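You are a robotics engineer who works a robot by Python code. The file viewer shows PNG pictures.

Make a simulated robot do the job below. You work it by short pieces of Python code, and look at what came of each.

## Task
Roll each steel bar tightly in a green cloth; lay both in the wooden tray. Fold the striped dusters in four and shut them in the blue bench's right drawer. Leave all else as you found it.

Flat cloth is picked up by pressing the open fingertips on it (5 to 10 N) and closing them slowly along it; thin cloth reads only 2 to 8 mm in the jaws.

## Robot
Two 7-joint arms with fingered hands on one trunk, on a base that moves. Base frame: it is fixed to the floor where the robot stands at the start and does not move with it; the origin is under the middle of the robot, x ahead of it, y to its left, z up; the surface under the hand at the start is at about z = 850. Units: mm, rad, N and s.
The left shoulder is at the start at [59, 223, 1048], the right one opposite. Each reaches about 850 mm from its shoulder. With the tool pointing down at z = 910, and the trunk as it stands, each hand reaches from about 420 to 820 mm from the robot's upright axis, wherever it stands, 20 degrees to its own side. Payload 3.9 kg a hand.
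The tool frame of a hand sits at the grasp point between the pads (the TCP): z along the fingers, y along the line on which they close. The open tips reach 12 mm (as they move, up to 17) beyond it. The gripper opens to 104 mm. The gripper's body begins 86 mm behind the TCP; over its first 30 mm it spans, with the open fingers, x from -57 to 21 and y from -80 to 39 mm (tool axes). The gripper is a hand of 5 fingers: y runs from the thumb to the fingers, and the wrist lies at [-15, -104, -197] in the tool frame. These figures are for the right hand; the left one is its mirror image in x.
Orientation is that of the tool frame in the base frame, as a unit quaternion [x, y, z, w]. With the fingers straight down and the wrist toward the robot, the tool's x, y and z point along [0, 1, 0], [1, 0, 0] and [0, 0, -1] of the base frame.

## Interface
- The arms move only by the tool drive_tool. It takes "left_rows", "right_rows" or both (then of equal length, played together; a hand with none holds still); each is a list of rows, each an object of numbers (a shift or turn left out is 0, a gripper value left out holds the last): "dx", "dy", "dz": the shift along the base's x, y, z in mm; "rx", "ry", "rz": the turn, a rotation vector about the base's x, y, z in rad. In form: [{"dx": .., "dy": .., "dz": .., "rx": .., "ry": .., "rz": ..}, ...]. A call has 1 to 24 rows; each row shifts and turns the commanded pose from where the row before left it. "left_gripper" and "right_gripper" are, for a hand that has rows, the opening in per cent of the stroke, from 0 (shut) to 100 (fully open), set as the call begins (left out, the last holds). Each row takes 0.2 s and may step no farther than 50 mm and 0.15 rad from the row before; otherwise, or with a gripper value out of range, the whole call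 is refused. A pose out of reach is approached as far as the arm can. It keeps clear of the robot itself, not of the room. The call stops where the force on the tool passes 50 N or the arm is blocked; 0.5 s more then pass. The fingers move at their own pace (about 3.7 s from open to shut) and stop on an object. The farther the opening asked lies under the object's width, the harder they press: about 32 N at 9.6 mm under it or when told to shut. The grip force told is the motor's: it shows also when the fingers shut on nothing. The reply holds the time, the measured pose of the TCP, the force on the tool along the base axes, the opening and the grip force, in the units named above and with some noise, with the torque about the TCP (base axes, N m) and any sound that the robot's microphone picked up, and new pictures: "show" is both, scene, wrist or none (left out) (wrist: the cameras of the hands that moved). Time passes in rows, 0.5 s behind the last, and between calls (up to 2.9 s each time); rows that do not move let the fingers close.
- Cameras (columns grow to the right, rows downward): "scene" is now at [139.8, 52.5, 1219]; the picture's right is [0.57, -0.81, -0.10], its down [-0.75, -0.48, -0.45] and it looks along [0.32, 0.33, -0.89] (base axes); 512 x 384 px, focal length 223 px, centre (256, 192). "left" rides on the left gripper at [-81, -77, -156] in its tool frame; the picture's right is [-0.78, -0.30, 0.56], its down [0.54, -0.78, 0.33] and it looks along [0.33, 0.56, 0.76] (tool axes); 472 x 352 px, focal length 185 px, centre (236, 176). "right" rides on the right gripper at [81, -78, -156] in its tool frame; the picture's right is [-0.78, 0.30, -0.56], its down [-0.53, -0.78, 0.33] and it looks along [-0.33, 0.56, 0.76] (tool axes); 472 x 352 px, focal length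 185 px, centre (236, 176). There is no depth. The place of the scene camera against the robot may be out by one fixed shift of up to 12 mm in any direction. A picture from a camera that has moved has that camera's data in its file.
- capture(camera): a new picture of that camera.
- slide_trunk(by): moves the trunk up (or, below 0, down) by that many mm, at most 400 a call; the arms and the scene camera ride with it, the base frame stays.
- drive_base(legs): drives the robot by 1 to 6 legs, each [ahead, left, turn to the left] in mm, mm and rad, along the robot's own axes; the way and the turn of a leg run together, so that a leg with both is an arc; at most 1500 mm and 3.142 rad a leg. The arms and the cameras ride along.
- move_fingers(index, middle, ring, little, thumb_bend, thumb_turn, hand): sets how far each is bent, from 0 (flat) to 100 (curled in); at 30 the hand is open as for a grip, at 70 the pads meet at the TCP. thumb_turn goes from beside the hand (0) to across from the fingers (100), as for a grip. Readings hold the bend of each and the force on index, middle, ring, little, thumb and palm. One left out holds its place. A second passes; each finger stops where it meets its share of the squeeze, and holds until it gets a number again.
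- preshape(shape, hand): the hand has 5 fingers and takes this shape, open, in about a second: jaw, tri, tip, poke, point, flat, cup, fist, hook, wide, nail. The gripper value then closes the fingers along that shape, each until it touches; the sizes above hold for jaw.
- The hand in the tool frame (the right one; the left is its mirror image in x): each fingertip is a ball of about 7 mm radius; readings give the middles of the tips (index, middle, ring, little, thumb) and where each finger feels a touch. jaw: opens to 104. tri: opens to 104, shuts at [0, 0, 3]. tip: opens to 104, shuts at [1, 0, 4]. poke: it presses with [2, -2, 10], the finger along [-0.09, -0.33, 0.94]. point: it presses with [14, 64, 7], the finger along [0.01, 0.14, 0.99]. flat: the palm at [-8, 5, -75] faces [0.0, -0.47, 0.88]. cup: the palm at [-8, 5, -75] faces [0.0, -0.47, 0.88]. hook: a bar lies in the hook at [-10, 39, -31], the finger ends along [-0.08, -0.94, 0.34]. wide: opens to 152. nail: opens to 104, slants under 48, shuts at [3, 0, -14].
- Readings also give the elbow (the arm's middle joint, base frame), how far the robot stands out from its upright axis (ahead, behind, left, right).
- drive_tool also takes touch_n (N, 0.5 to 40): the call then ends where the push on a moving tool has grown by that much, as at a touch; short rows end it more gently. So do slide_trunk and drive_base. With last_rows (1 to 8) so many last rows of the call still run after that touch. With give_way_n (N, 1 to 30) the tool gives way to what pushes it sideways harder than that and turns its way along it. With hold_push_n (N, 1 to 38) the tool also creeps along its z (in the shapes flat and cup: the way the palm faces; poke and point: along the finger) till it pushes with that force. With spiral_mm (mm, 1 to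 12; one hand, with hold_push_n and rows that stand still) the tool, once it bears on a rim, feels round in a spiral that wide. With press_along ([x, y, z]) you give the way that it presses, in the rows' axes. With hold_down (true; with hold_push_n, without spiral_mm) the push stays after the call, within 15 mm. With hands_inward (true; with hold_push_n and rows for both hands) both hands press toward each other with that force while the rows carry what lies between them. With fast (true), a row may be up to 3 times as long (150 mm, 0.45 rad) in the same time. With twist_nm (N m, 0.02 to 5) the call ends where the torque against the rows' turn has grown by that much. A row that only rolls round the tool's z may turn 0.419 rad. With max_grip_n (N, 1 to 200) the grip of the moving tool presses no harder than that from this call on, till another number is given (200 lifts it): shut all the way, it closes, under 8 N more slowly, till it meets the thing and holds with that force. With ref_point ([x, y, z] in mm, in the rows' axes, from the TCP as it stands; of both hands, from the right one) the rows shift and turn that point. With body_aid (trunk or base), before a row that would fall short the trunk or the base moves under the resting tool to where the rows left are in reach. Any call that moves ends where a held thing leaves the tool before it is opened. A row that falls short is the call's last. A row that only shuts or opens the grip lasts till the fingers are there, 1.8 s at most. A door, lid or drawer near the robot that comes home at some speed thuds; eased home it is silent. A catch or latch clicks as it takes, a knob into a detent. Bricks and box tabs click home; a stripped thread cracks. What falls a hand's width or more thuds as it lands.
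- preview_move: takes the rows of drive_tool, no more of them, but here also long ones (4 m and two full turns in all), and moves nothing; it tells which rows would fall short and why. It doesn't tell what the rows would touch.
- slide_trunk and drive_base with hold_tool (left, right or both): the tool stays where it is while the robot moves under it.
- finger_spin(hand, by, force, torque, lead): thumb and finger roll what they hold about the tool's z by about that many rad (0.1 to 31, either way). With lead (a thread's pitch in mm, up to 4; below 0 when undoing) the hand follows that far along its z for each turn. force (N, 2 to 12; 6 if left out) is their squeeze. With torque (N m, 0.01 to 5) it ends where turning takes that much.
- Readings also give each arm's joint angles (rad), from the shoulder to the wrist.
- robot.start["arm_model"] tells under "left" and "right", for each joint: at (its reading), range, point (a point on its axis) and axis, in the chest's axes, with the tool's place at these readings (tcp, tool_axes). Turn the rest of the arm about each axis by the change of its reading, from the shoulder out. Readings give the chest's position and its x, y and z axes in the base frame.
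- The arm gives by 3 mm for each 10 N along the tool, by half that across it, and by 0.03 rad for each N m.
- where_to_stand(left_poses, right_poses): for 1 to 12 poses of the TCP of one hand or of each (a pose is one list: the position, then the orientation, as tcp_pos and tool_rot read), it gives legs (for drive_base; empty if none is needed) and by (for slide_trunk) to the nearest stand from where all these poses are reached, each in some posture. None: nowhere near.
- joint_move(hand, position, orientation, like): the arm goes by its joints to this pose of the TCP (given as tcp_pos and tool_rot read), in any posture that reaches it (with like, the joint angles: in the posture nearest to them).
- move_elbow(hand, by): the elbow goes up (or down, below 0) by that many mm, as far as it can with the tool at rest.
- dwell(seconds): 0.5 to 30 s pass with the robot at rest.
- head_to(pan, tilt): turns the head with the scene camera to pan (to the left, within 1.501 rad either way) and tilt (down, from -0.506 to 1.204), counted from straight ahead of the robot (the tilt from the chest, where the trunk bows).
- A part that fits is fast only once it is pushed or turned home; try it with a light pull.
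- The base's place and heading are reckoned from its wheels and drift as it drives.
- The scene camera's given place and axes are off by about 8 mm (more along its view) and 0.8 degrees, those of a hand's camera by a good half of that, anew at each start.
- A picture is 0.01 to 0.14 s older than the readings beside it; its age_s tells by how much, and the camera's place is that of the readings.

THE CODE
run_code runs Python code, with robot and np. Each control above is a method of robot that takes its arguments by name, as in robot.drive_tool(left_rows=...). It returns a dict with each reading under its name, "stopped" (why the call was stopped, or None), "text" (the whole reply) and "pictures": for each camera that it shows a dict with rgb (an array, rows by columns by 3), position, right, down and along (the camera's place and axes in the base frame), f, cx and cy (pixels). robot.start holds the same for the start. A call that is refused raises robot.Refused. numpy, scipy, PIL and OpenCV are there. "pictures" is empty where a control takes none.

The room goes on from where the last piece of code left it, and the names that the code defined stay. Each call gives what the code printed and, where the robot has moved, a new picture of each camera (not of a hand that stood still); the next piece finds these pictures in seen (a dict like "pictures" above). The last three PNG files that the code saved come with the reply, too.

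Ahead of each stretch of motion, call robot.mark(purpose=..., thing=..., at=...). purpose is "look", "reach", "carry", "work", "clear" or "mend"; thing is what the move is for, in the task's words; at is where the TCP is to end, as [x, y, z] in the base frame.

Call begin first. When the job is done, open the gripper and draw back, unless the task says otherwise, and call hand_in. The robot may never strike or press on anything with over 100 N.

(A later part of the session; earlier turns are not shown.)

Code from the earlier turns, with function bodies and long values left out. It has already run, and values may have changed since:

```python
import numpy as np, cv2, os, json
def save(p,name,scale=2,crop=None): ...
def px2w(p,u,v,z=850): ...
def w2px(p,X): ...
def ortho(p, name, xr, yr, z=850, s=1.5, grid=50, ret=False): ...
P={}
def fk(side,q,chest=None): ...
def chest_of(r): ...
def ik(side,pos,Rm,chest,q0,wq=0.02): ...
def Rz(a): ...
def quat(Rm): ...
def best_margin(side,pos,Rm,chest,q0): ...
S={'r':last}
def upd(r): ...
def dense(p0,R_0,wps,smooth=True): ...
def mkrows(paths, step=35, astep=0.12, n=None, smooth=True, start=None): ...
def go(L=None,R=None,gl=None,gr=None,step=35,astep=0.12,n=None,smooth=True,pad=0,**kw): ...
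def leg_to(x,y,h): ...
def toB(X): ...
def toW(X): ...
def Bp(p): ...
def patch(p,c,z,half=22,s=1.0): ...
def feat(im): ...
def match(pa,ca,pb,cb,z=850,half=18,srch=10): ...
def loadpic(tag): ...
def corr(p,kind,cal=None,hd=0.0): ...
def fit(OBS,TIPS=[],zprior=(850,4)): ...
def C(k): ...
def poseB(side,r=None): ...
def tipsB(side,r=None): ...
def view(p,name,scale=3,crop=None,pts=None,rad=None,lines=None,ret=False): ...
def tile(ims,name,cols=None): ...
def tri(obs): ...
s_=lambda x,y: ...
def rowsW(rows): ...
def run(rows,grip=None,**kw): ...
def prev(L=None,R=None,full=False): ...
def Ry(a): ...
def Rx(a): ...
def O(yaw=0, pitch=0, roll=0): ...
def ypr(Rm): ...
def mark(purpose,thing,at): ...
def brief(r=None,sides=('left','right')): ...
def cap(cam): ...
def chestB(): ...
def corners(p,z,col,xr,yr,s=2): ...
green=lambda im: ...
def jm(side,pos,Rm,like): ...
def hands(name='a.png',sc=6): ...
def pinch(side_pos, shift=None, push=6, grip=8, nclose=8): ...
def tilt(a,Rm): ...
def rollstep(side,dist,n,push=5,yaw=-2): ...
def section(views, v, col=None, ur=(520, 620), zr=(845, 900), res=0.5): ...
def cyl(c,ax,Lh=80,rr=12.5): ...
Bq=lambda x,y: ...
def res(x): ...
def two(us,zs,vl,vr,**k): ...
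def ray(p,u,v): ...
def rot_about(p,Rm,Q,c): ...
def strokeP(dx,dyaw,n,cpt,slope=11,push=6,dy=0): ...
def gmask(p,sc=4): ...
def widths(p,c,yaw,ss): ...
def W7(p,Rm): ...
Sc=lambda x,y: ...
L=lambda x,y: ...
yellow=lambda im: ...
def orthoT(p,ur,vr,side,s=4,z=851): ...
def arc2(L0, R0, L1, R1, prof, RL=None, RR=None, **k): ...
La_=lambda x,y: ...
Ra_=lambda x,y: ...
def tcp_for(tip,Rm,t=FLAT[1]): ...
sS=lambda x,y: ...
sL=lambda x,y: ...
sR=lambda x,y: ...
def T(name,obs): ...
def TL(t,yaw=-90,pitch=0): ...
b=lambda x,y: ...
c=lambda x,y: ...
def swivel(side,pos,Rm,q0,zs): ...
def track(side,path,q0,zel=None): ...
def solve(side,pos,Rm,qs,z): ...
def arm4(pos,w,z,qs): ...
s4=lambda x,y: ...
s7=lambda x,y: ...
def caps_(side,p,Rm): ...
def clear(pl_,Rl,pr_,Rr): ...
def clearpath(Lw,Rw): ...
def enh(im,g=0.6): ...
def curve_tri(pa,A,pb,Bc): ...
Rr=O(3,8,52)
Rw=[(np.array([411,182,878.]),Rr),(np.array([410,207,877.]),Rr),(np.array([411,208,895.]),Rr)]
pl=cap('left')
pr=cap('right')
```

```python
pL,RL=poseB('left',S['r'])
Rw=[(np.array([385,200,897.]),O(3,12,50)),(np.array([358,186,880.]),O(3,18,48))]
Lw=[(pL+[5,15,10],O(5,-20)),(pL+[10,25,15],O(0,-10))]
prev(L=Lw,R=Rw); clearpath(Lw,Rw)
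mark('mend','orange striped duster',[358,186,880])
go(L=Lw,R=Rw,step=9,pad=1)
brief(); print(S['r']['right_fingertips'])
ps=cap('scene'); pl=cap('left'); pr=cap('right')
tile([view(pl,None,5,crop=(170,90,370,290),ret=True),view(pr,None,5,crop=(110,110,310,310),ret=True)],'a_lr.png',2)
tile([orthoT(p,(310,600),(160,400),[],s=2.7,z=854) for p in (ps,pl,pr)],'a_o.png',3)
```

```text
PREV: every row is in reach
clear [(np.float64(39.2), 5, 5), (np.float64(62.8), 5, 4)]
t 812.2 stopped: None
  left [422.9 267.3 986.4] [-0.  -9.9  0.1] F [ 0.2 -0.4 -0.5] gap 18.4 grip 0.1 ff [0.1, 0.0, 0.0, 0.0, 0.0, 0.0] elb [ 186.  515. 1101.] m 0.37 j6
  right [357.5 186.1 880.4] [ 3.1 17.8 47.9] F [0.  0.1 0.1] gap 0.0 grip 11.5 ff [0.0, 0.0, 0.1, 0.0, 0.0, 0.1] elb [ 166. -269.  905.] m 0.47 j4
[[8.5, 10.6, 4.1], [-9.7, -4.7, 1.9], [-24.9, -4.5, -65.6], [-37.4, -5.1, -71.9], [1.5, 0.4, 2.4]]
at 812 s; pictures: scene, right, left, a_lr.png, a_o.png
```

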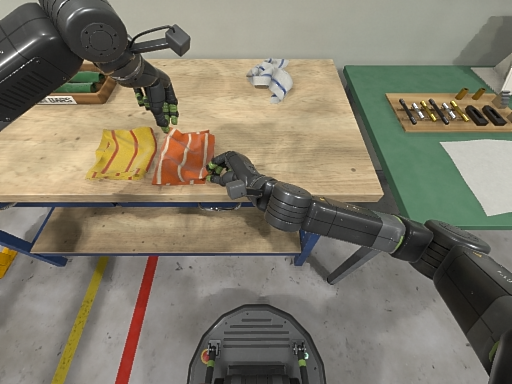

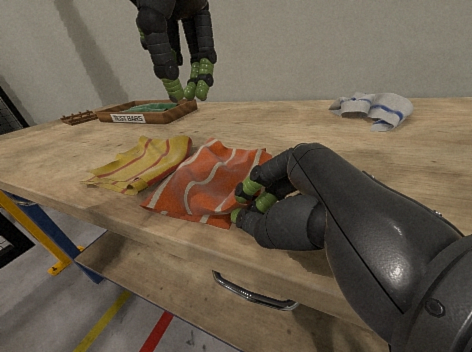

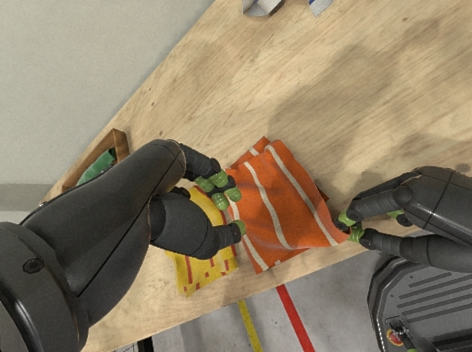

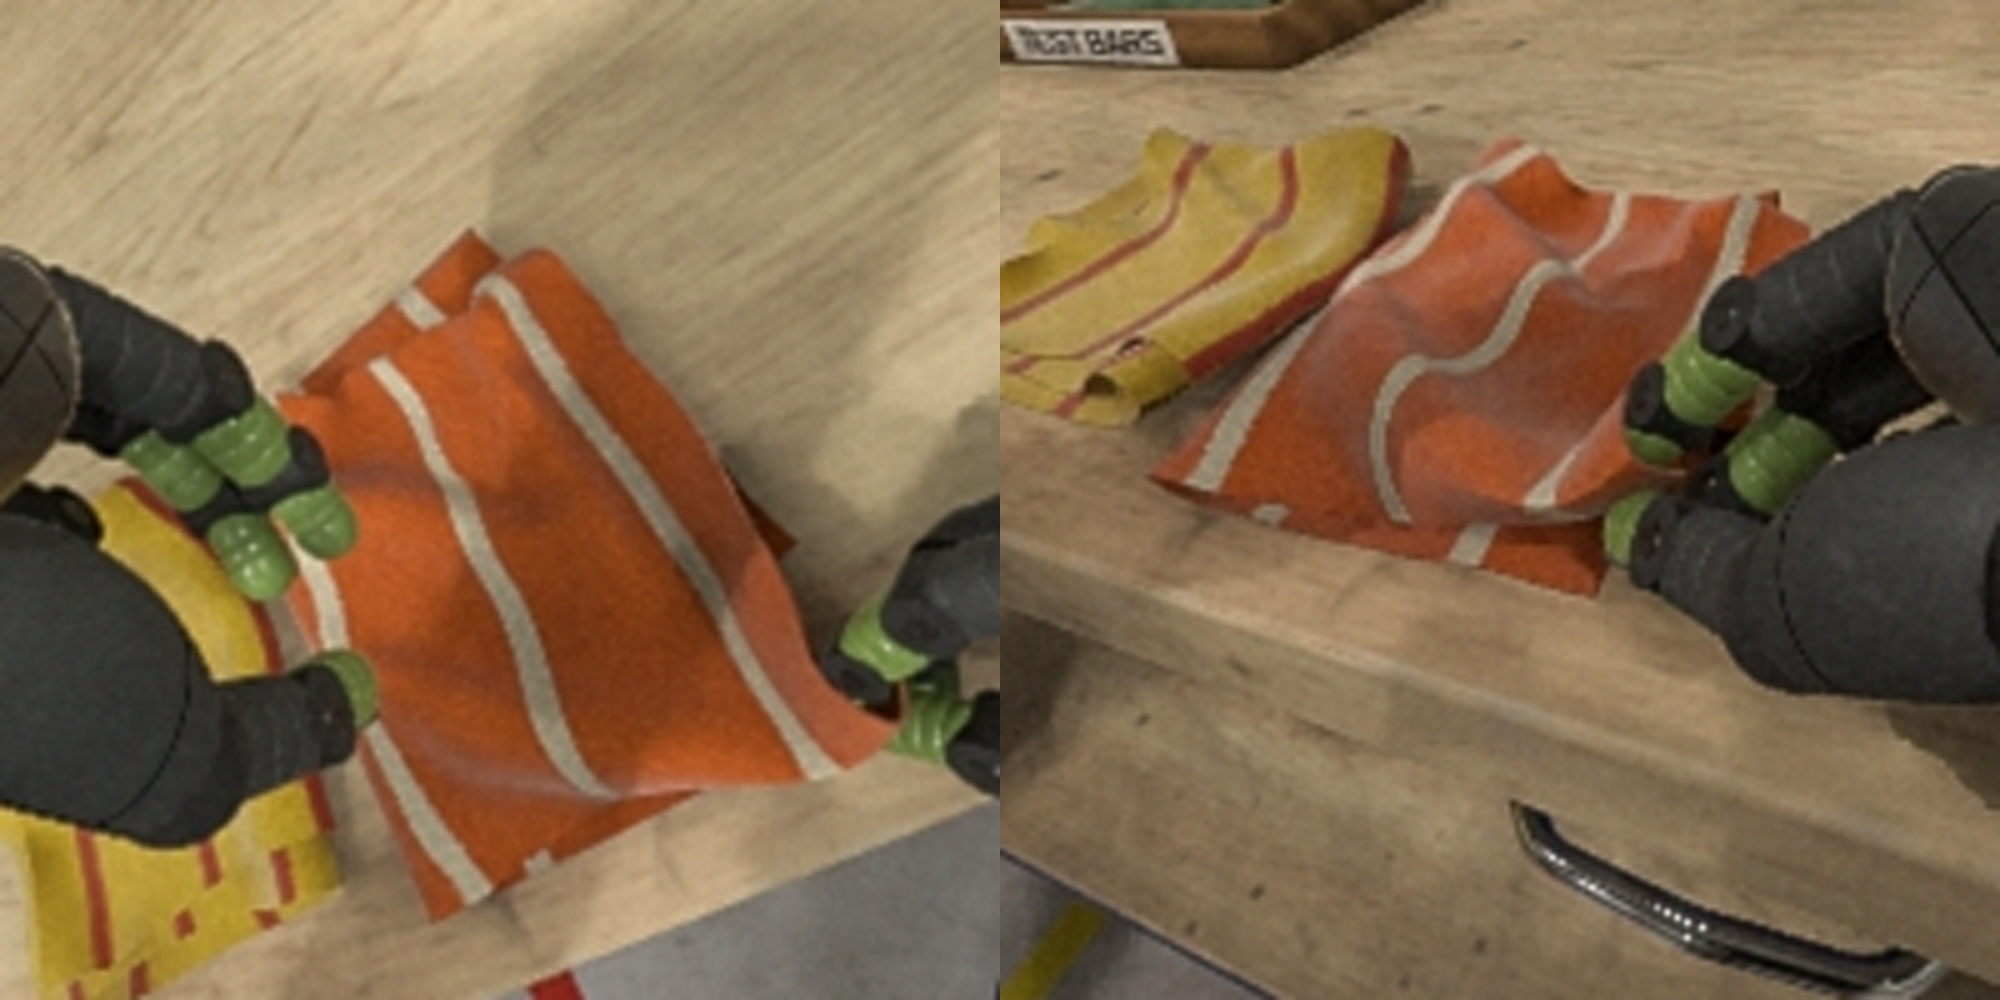

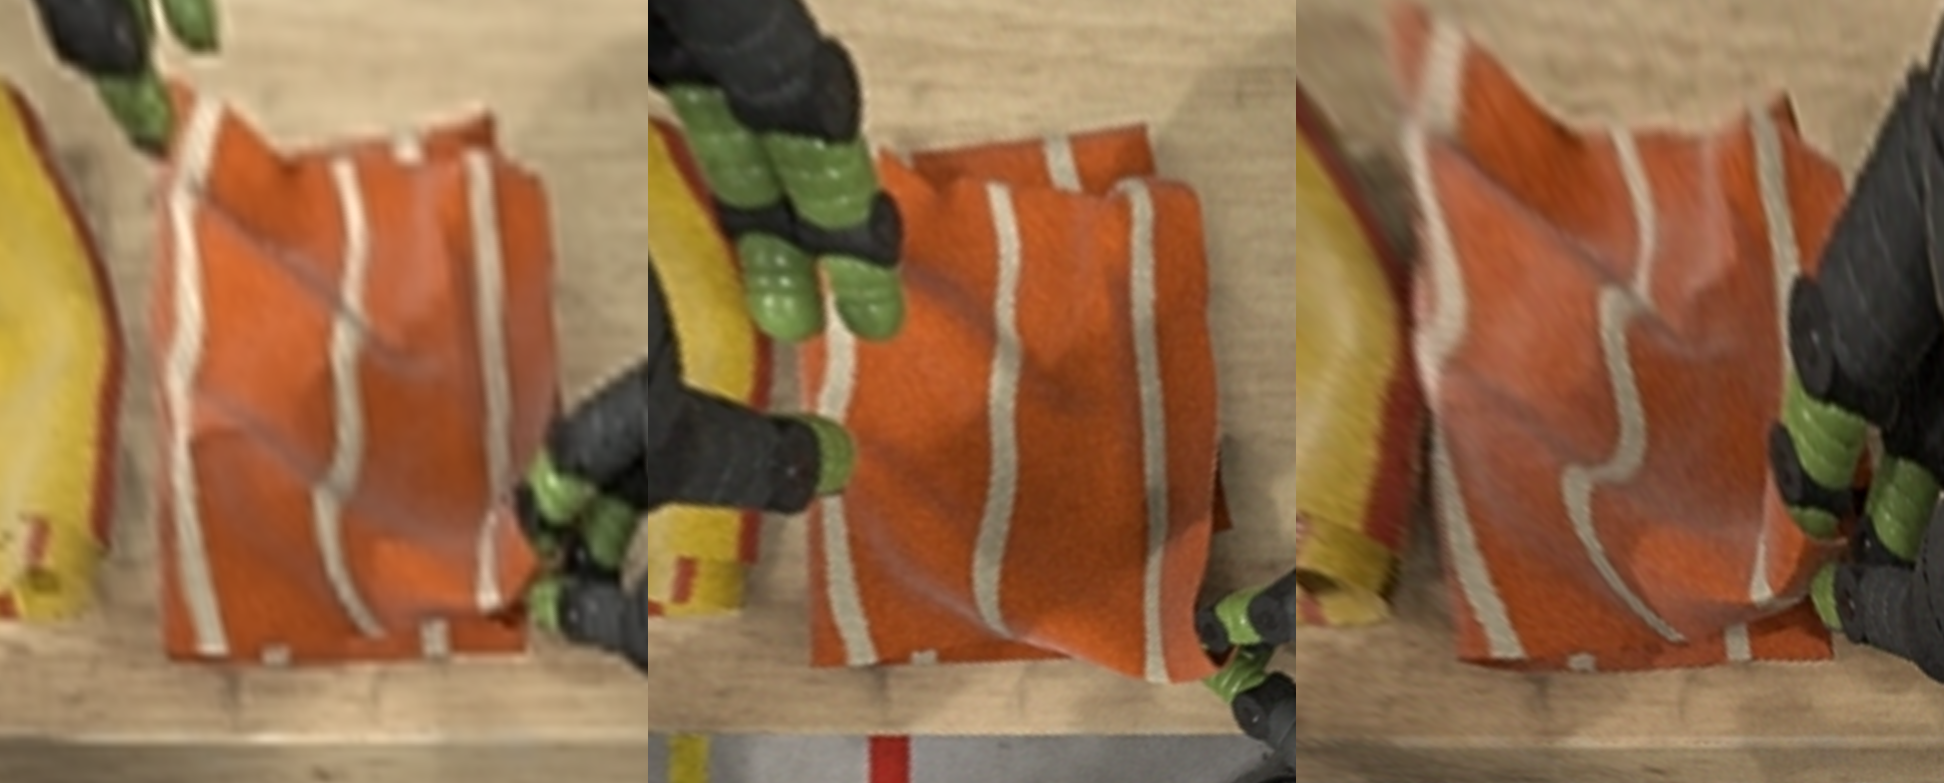

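```python
go(R=[(np.array([364,188,873.]),None)],step=6,touch_n=3)
brief(sides=['right'])
mark('clear','orange striped duster',[385,90,950])
run({'right':[dict(dx=0),dict(dy=-2),dict(dy=-6),dict(dy=-10,dz=1),dict(dy=-14,dz=4)]},{'right':20})
Rw=[(np.array([372,120,905.]),O(3,18,42)),(np.array([390,85,960.]),O(3,18,30))]
prev(R=Rw); go(R=Rw,step=25)
brief()
ps=cap('scene'); pl=cap('left'); pr=cap('right')
tile([view(pl,None,5,crop=(170,90,370,290),ret=True),view(pr,None,5,crop=(60,110,260,310),ret=True)],'a_lr.png',2)
tile([orthoT(p,(310,600),(160,400),[],s=2.7,z=854) for p in (ps,pl,pr)],'a_o.png',3)
view(ps,'a_s.png',14,crop=(235,45,315,115))
```

```text
t 813.0 stopped: None
  right [363.8 188.1 873. ] [ 3.1 17.8 47.9] F [-0.2 -0.3 -0.1] gap 0.0 grip 11.1 ff [0.0, 0.0, 0.2, 0.0, 0.0, 0.0] elb [ 165. -267.  903.] m 0.51 j4
PREV: every row is in reach
t 817.4 stopped: None
  left [422.9 267.2 986.7] [ -0. -10.   0.] F [ 0.6  0.1 -0.3] gap 18.4 grip 0.1 ff [0.1, 0.0, 0.0, 0.0, 0.0, 0.0] elb [ 186.  515. 1101.] m 0.37 j6
  right [390.2  85.2 959.5] [ 3.2 18.2 29.8] F [-0.2 -0.4 -0.2] gap 19.4 grip 0.0 ff [0.0, 0.1, 0.1, 0.0, 0.0, 0.0] elb [ 199. -324. 1007.] m 0.32 j4
at 817 s; pictures: scene, right, a_lr.png, a_o.png, a_s.png
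```

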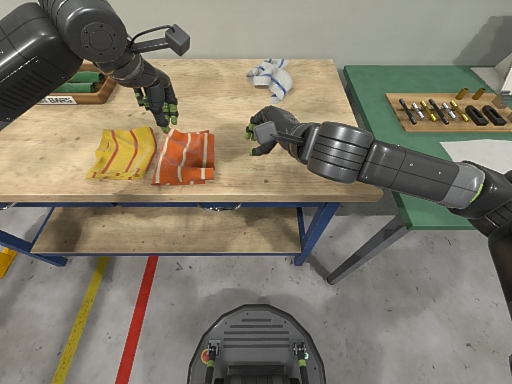

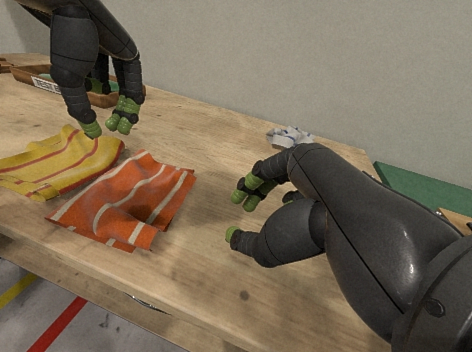

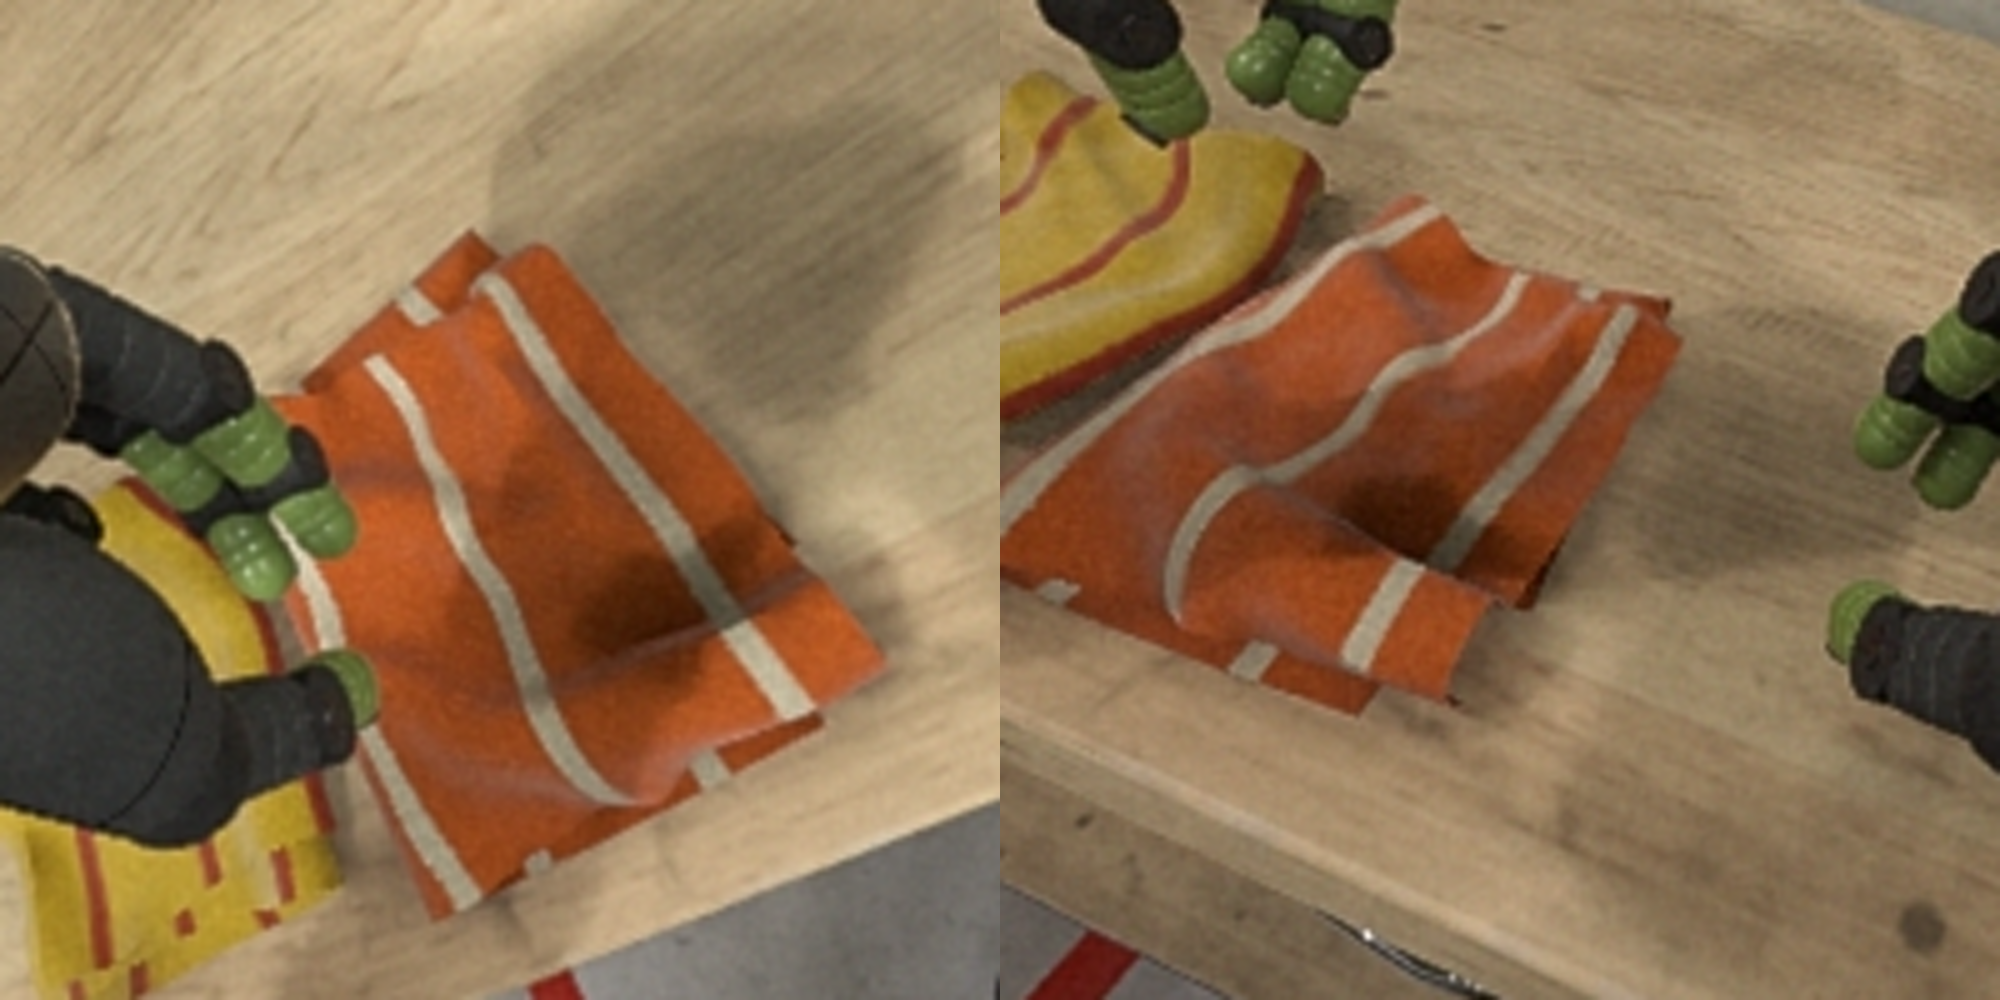

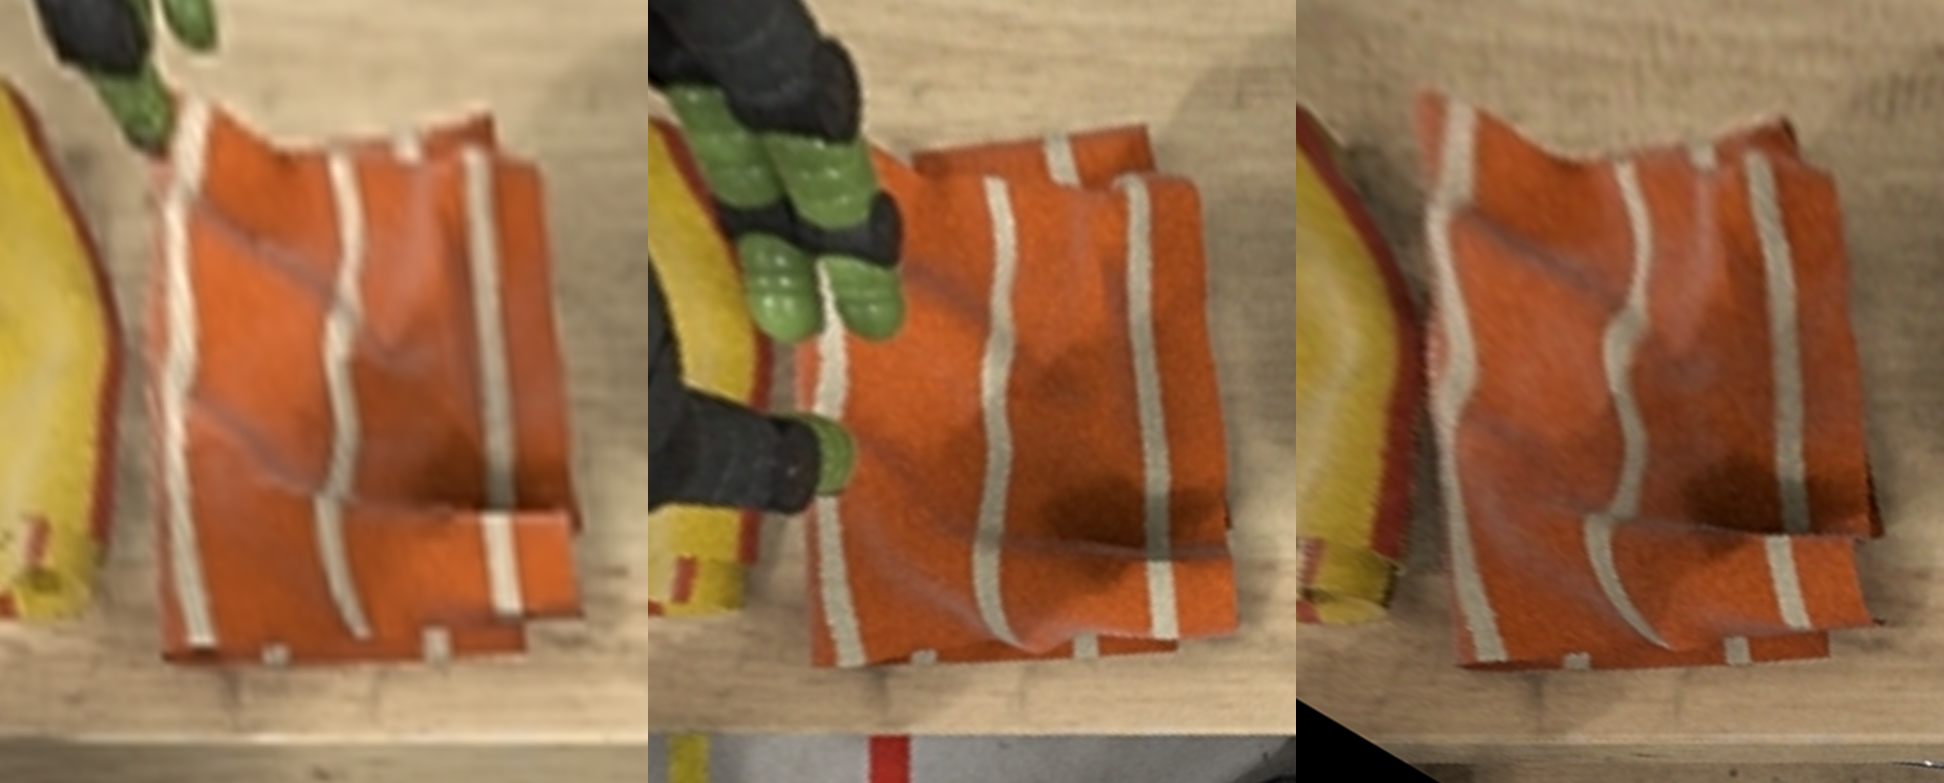

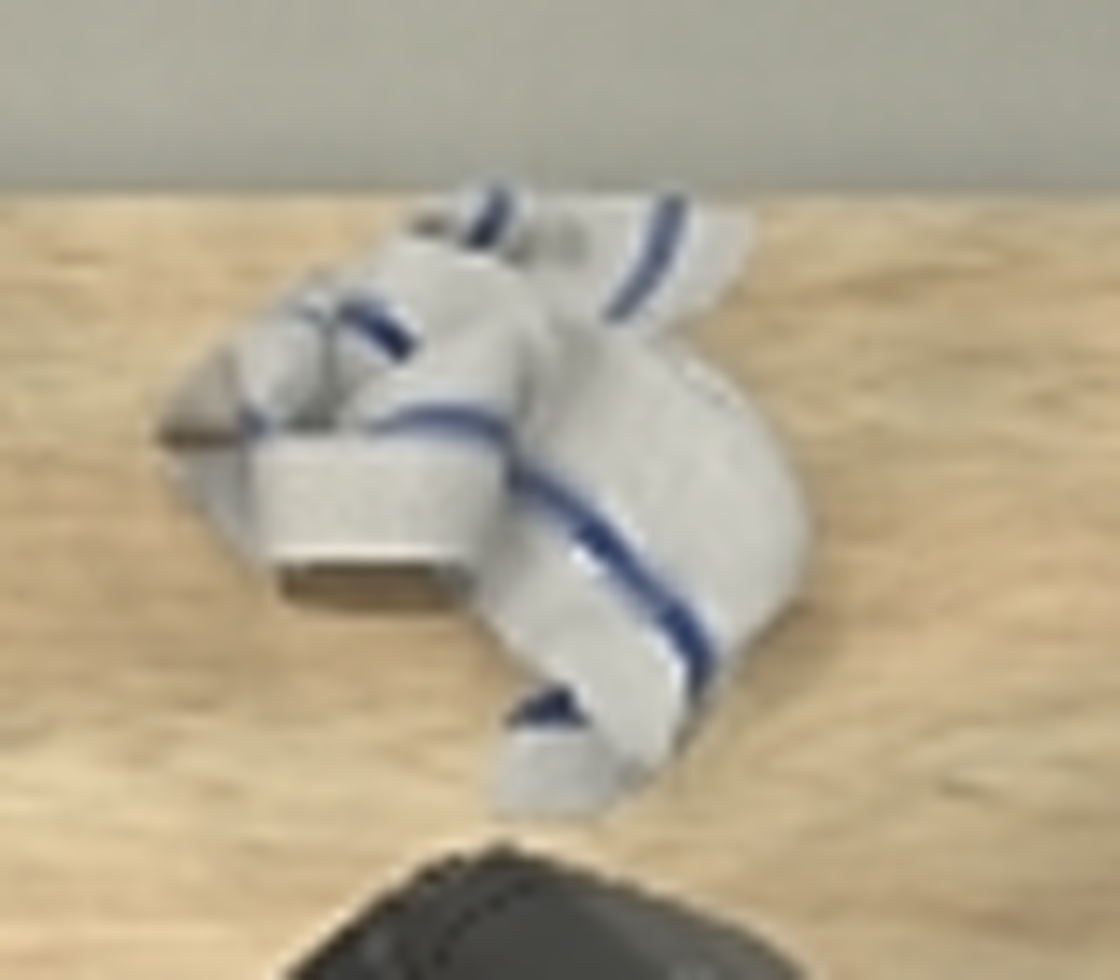

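```python
P['bl_s0']=ps; P['bl_r0']=pr
Rw=[(np.array([490,35,965.]),O(8,32,15)),(np.array([615,-5,930.]),O(10,42,0))]
prev(R=Rw)
mark('reach','white and blue striped duster',[695,20,868])
go(R=Rw,gr=35,step=35)
brief()
ps=cap('scene'); pl=cap('left'); pr=cap('right'); P['bl_r1']=pr
tile([view(P['bl_r0'],None,10,crop=(245,100,335,170),ret=True),view(pr,None,5,crop=(130,90,330,260),ret=True)],'a_lr.png',2)
tile([view(P['b1r'],None,2,ret=True),view(P['h1r'],None,2,ret=True)],'a_o.png',2)
```

```text
PREV: every row is in reach
t 819.7 stopped: None
  left [422.5 267.1 986.9] [-0.  -9.9  0.1] F [ 0.4  0.3 -0.2] gap 18.4 grip 0.1 ff [0.0, 0.1, 0.0, 0.1, 0.0, 0.0] elb [ 186.  515. 1101.] m 0.37 j6
  right [615.5  -4.5 930. ] [ 9.9 42.3  0.4] F [ 0.2 -0.1 -0.1] gap 34.7 grip 0.1 ff [0.0, 0.0, 0.1, 0.0, 0.0, 0.0] elb [ 218. -292. 1007.] m 0.91 j2
at 820 s; pictures: scene, right, a_lr.png, a_o.png
```

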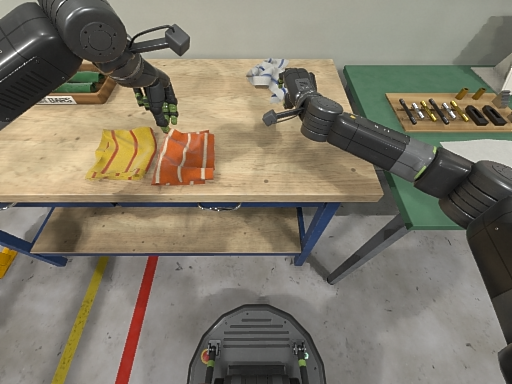

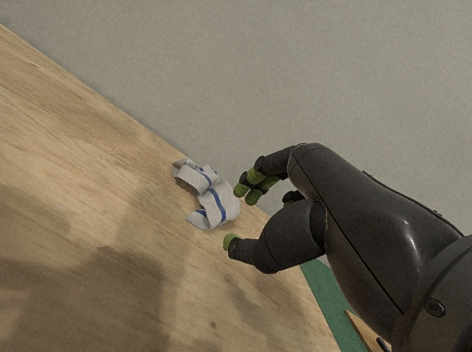

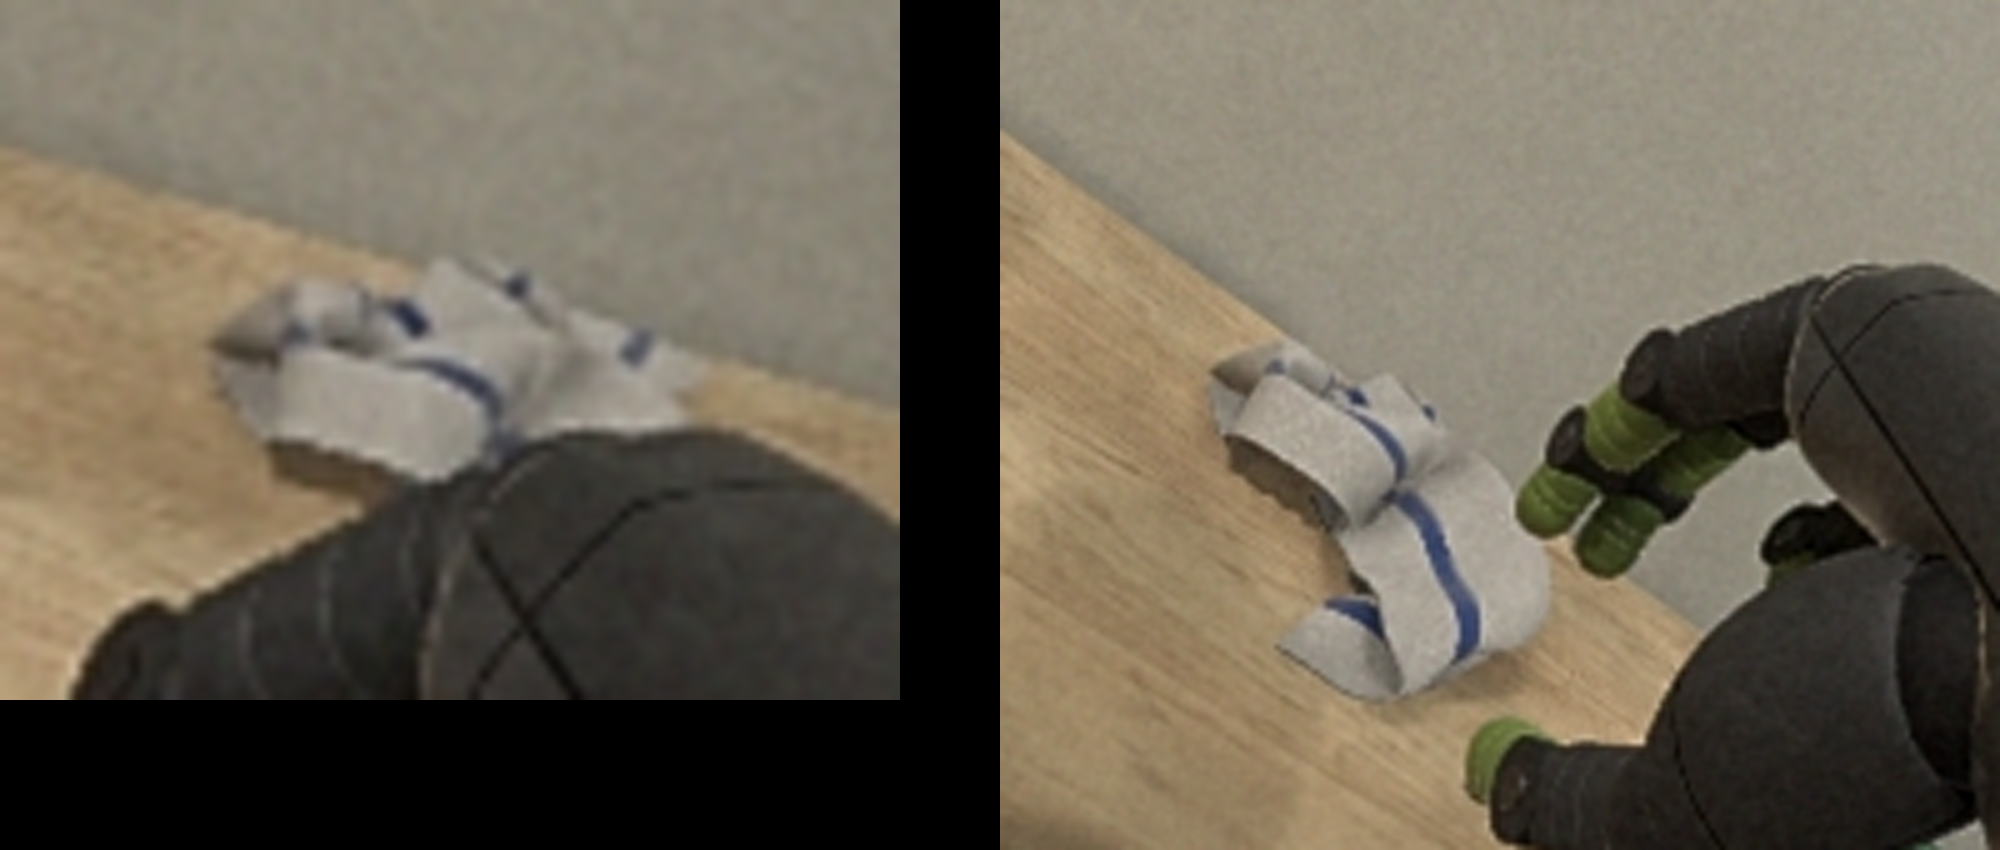

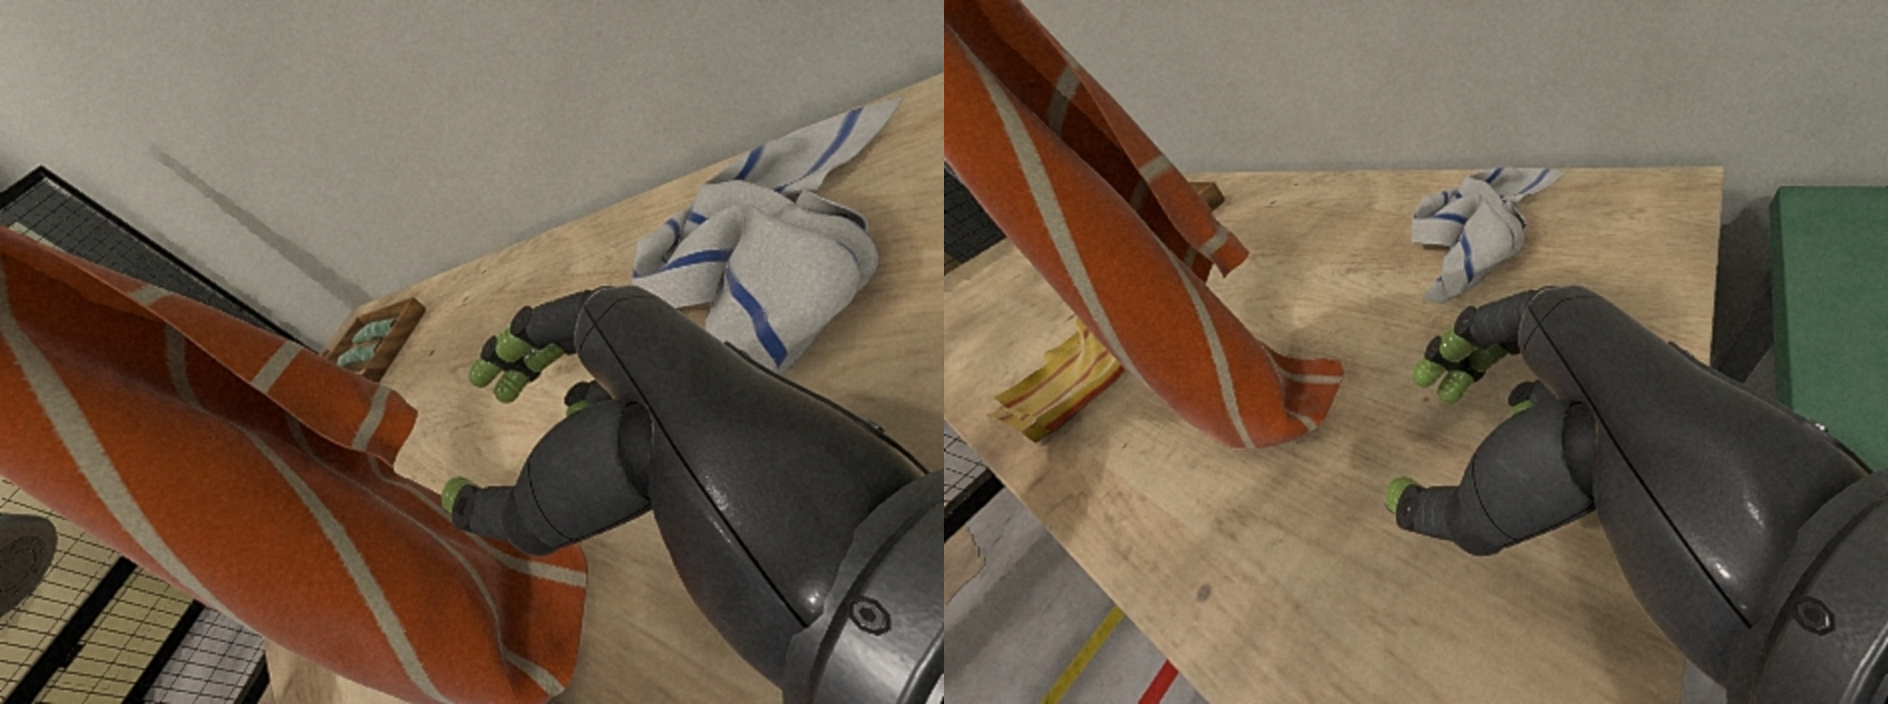

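```python
tile([enh(view(pr,None,16,crop=(175,190,235,245),ret=True),.9),view(P['h1r'],None,16,crop=(225,110,285,165),ret=True)],'b1.png',2)
print(px2w(pr,130+277/5,90+647/5,851).round(), px2w(P['h1r'],(1424-944)/2,301/2,851).round())
print(pr['position'].round(),P['h1r']['position'].round())
```

```text
[689.  29. 851.] [689.  23. 851.]
[444.  51. 993.] [ 436. -173. 1128.]
at 820 s; pictures: b1.png
```

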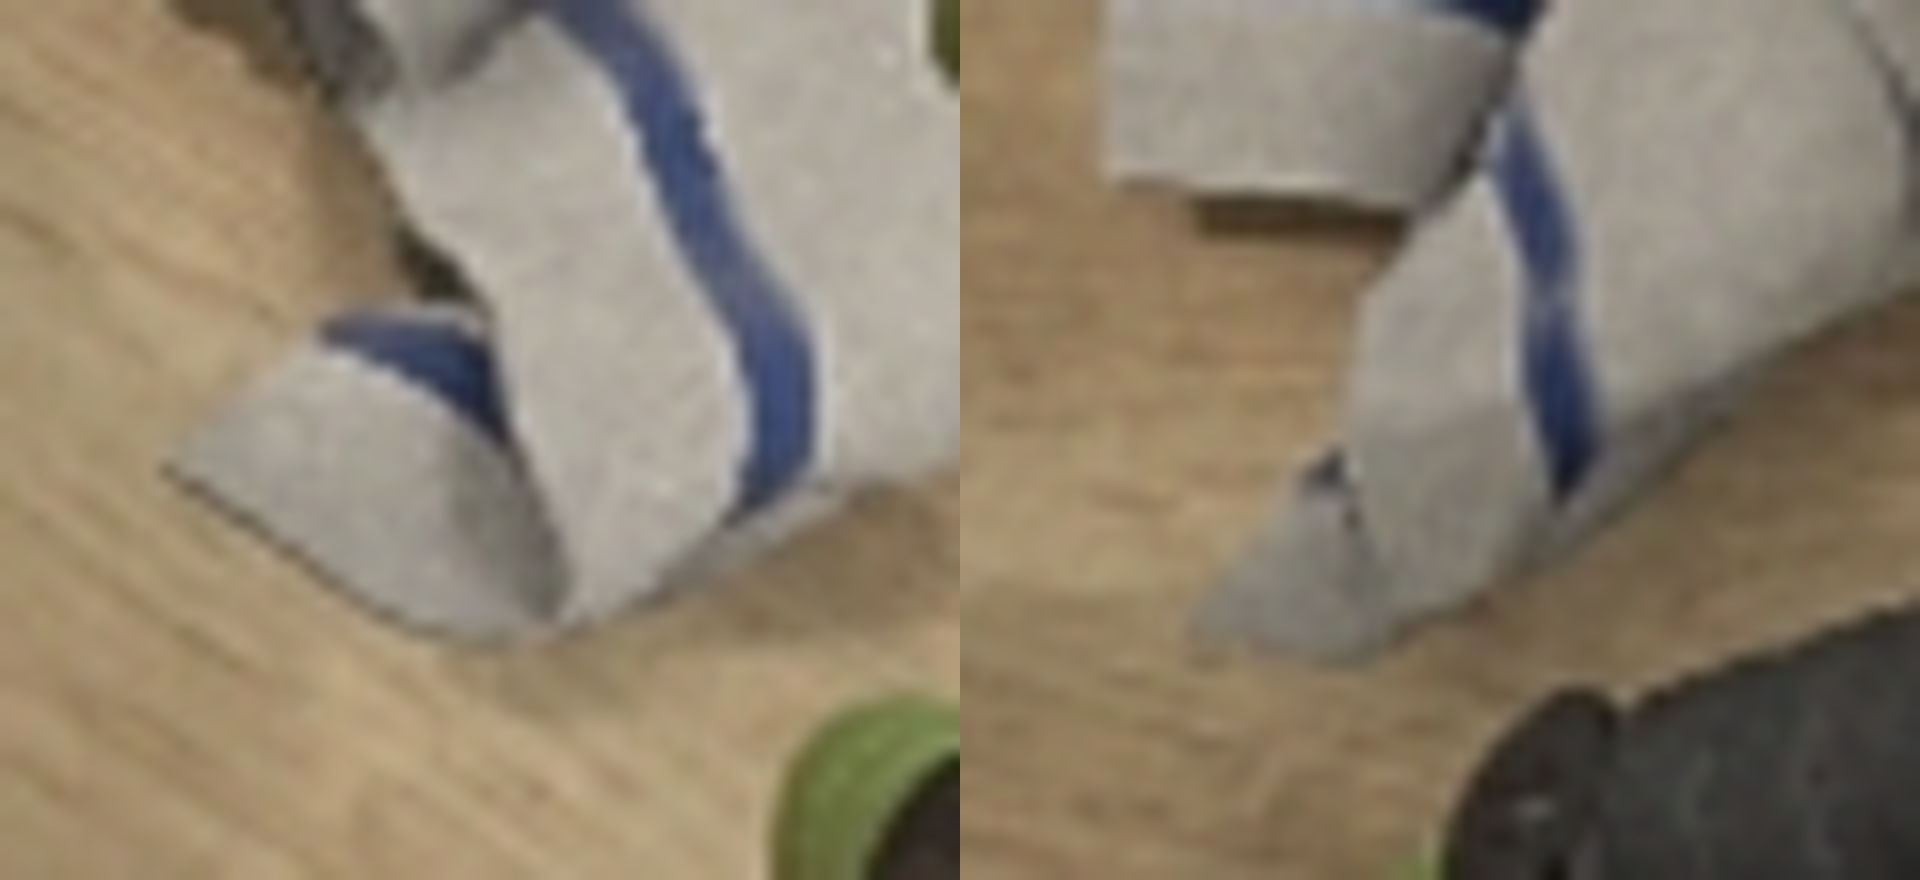

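View /workdir/runs/start0/b1.png

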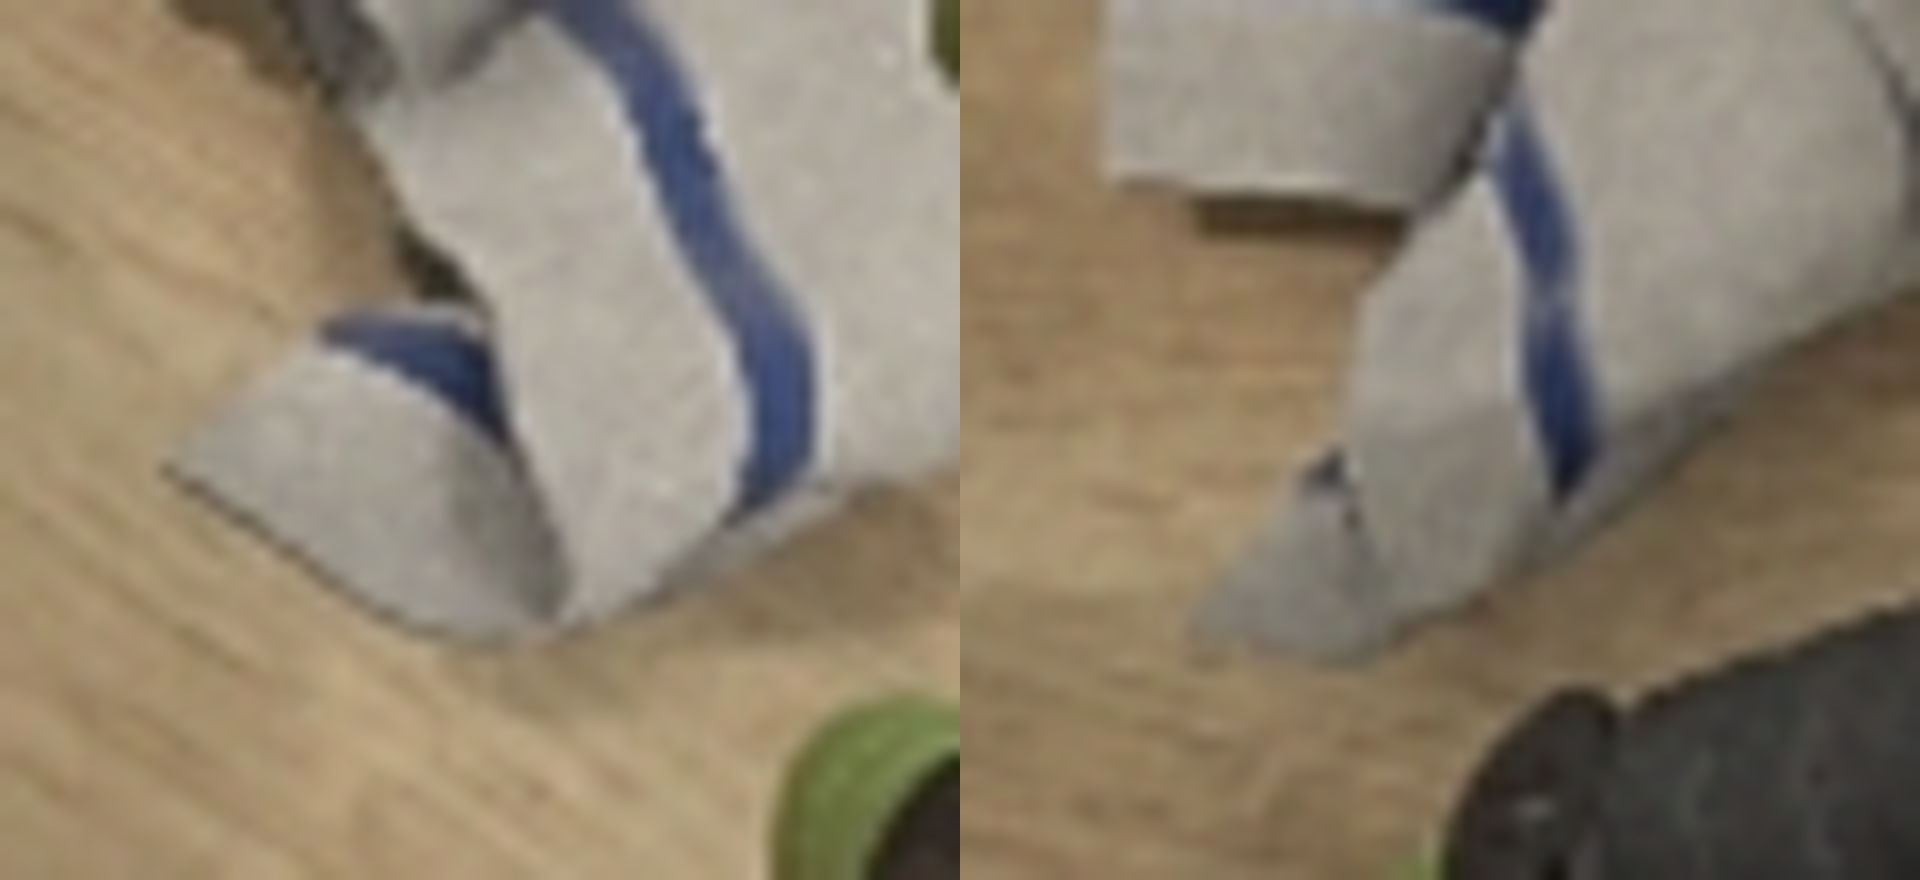

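```python
def tcp_thumb(pt,Rm,th=np.array([0,-20.5,2.])): return np.array(pt,float)-Rm@th
for yaw,pit in ((10,45),(15,50),(20,50)):
    Rm=O(yaw,pit); t=tcp_thumb([709,7,858],Rm); print(t.round())
    prev(R=[(t+[-10,0,20],Rm),(t,Rm)])
ortho(pr,'a_o.png',(660,780),(-60,70),z=852,s=6,grid=20)
print(S['r']['chest position'] if 'chest position' in S['r'] else '')
```

```text
[722.   9. 874.]
PREV: every row is in reach
[720.  10. 875.]
PREV: every row is in reach
[720.  11. 875.]
PREV: every row is in reach
[-109.6, 52.4, 1116.5]
at 820 s; pictures: scene, a_o.png
```

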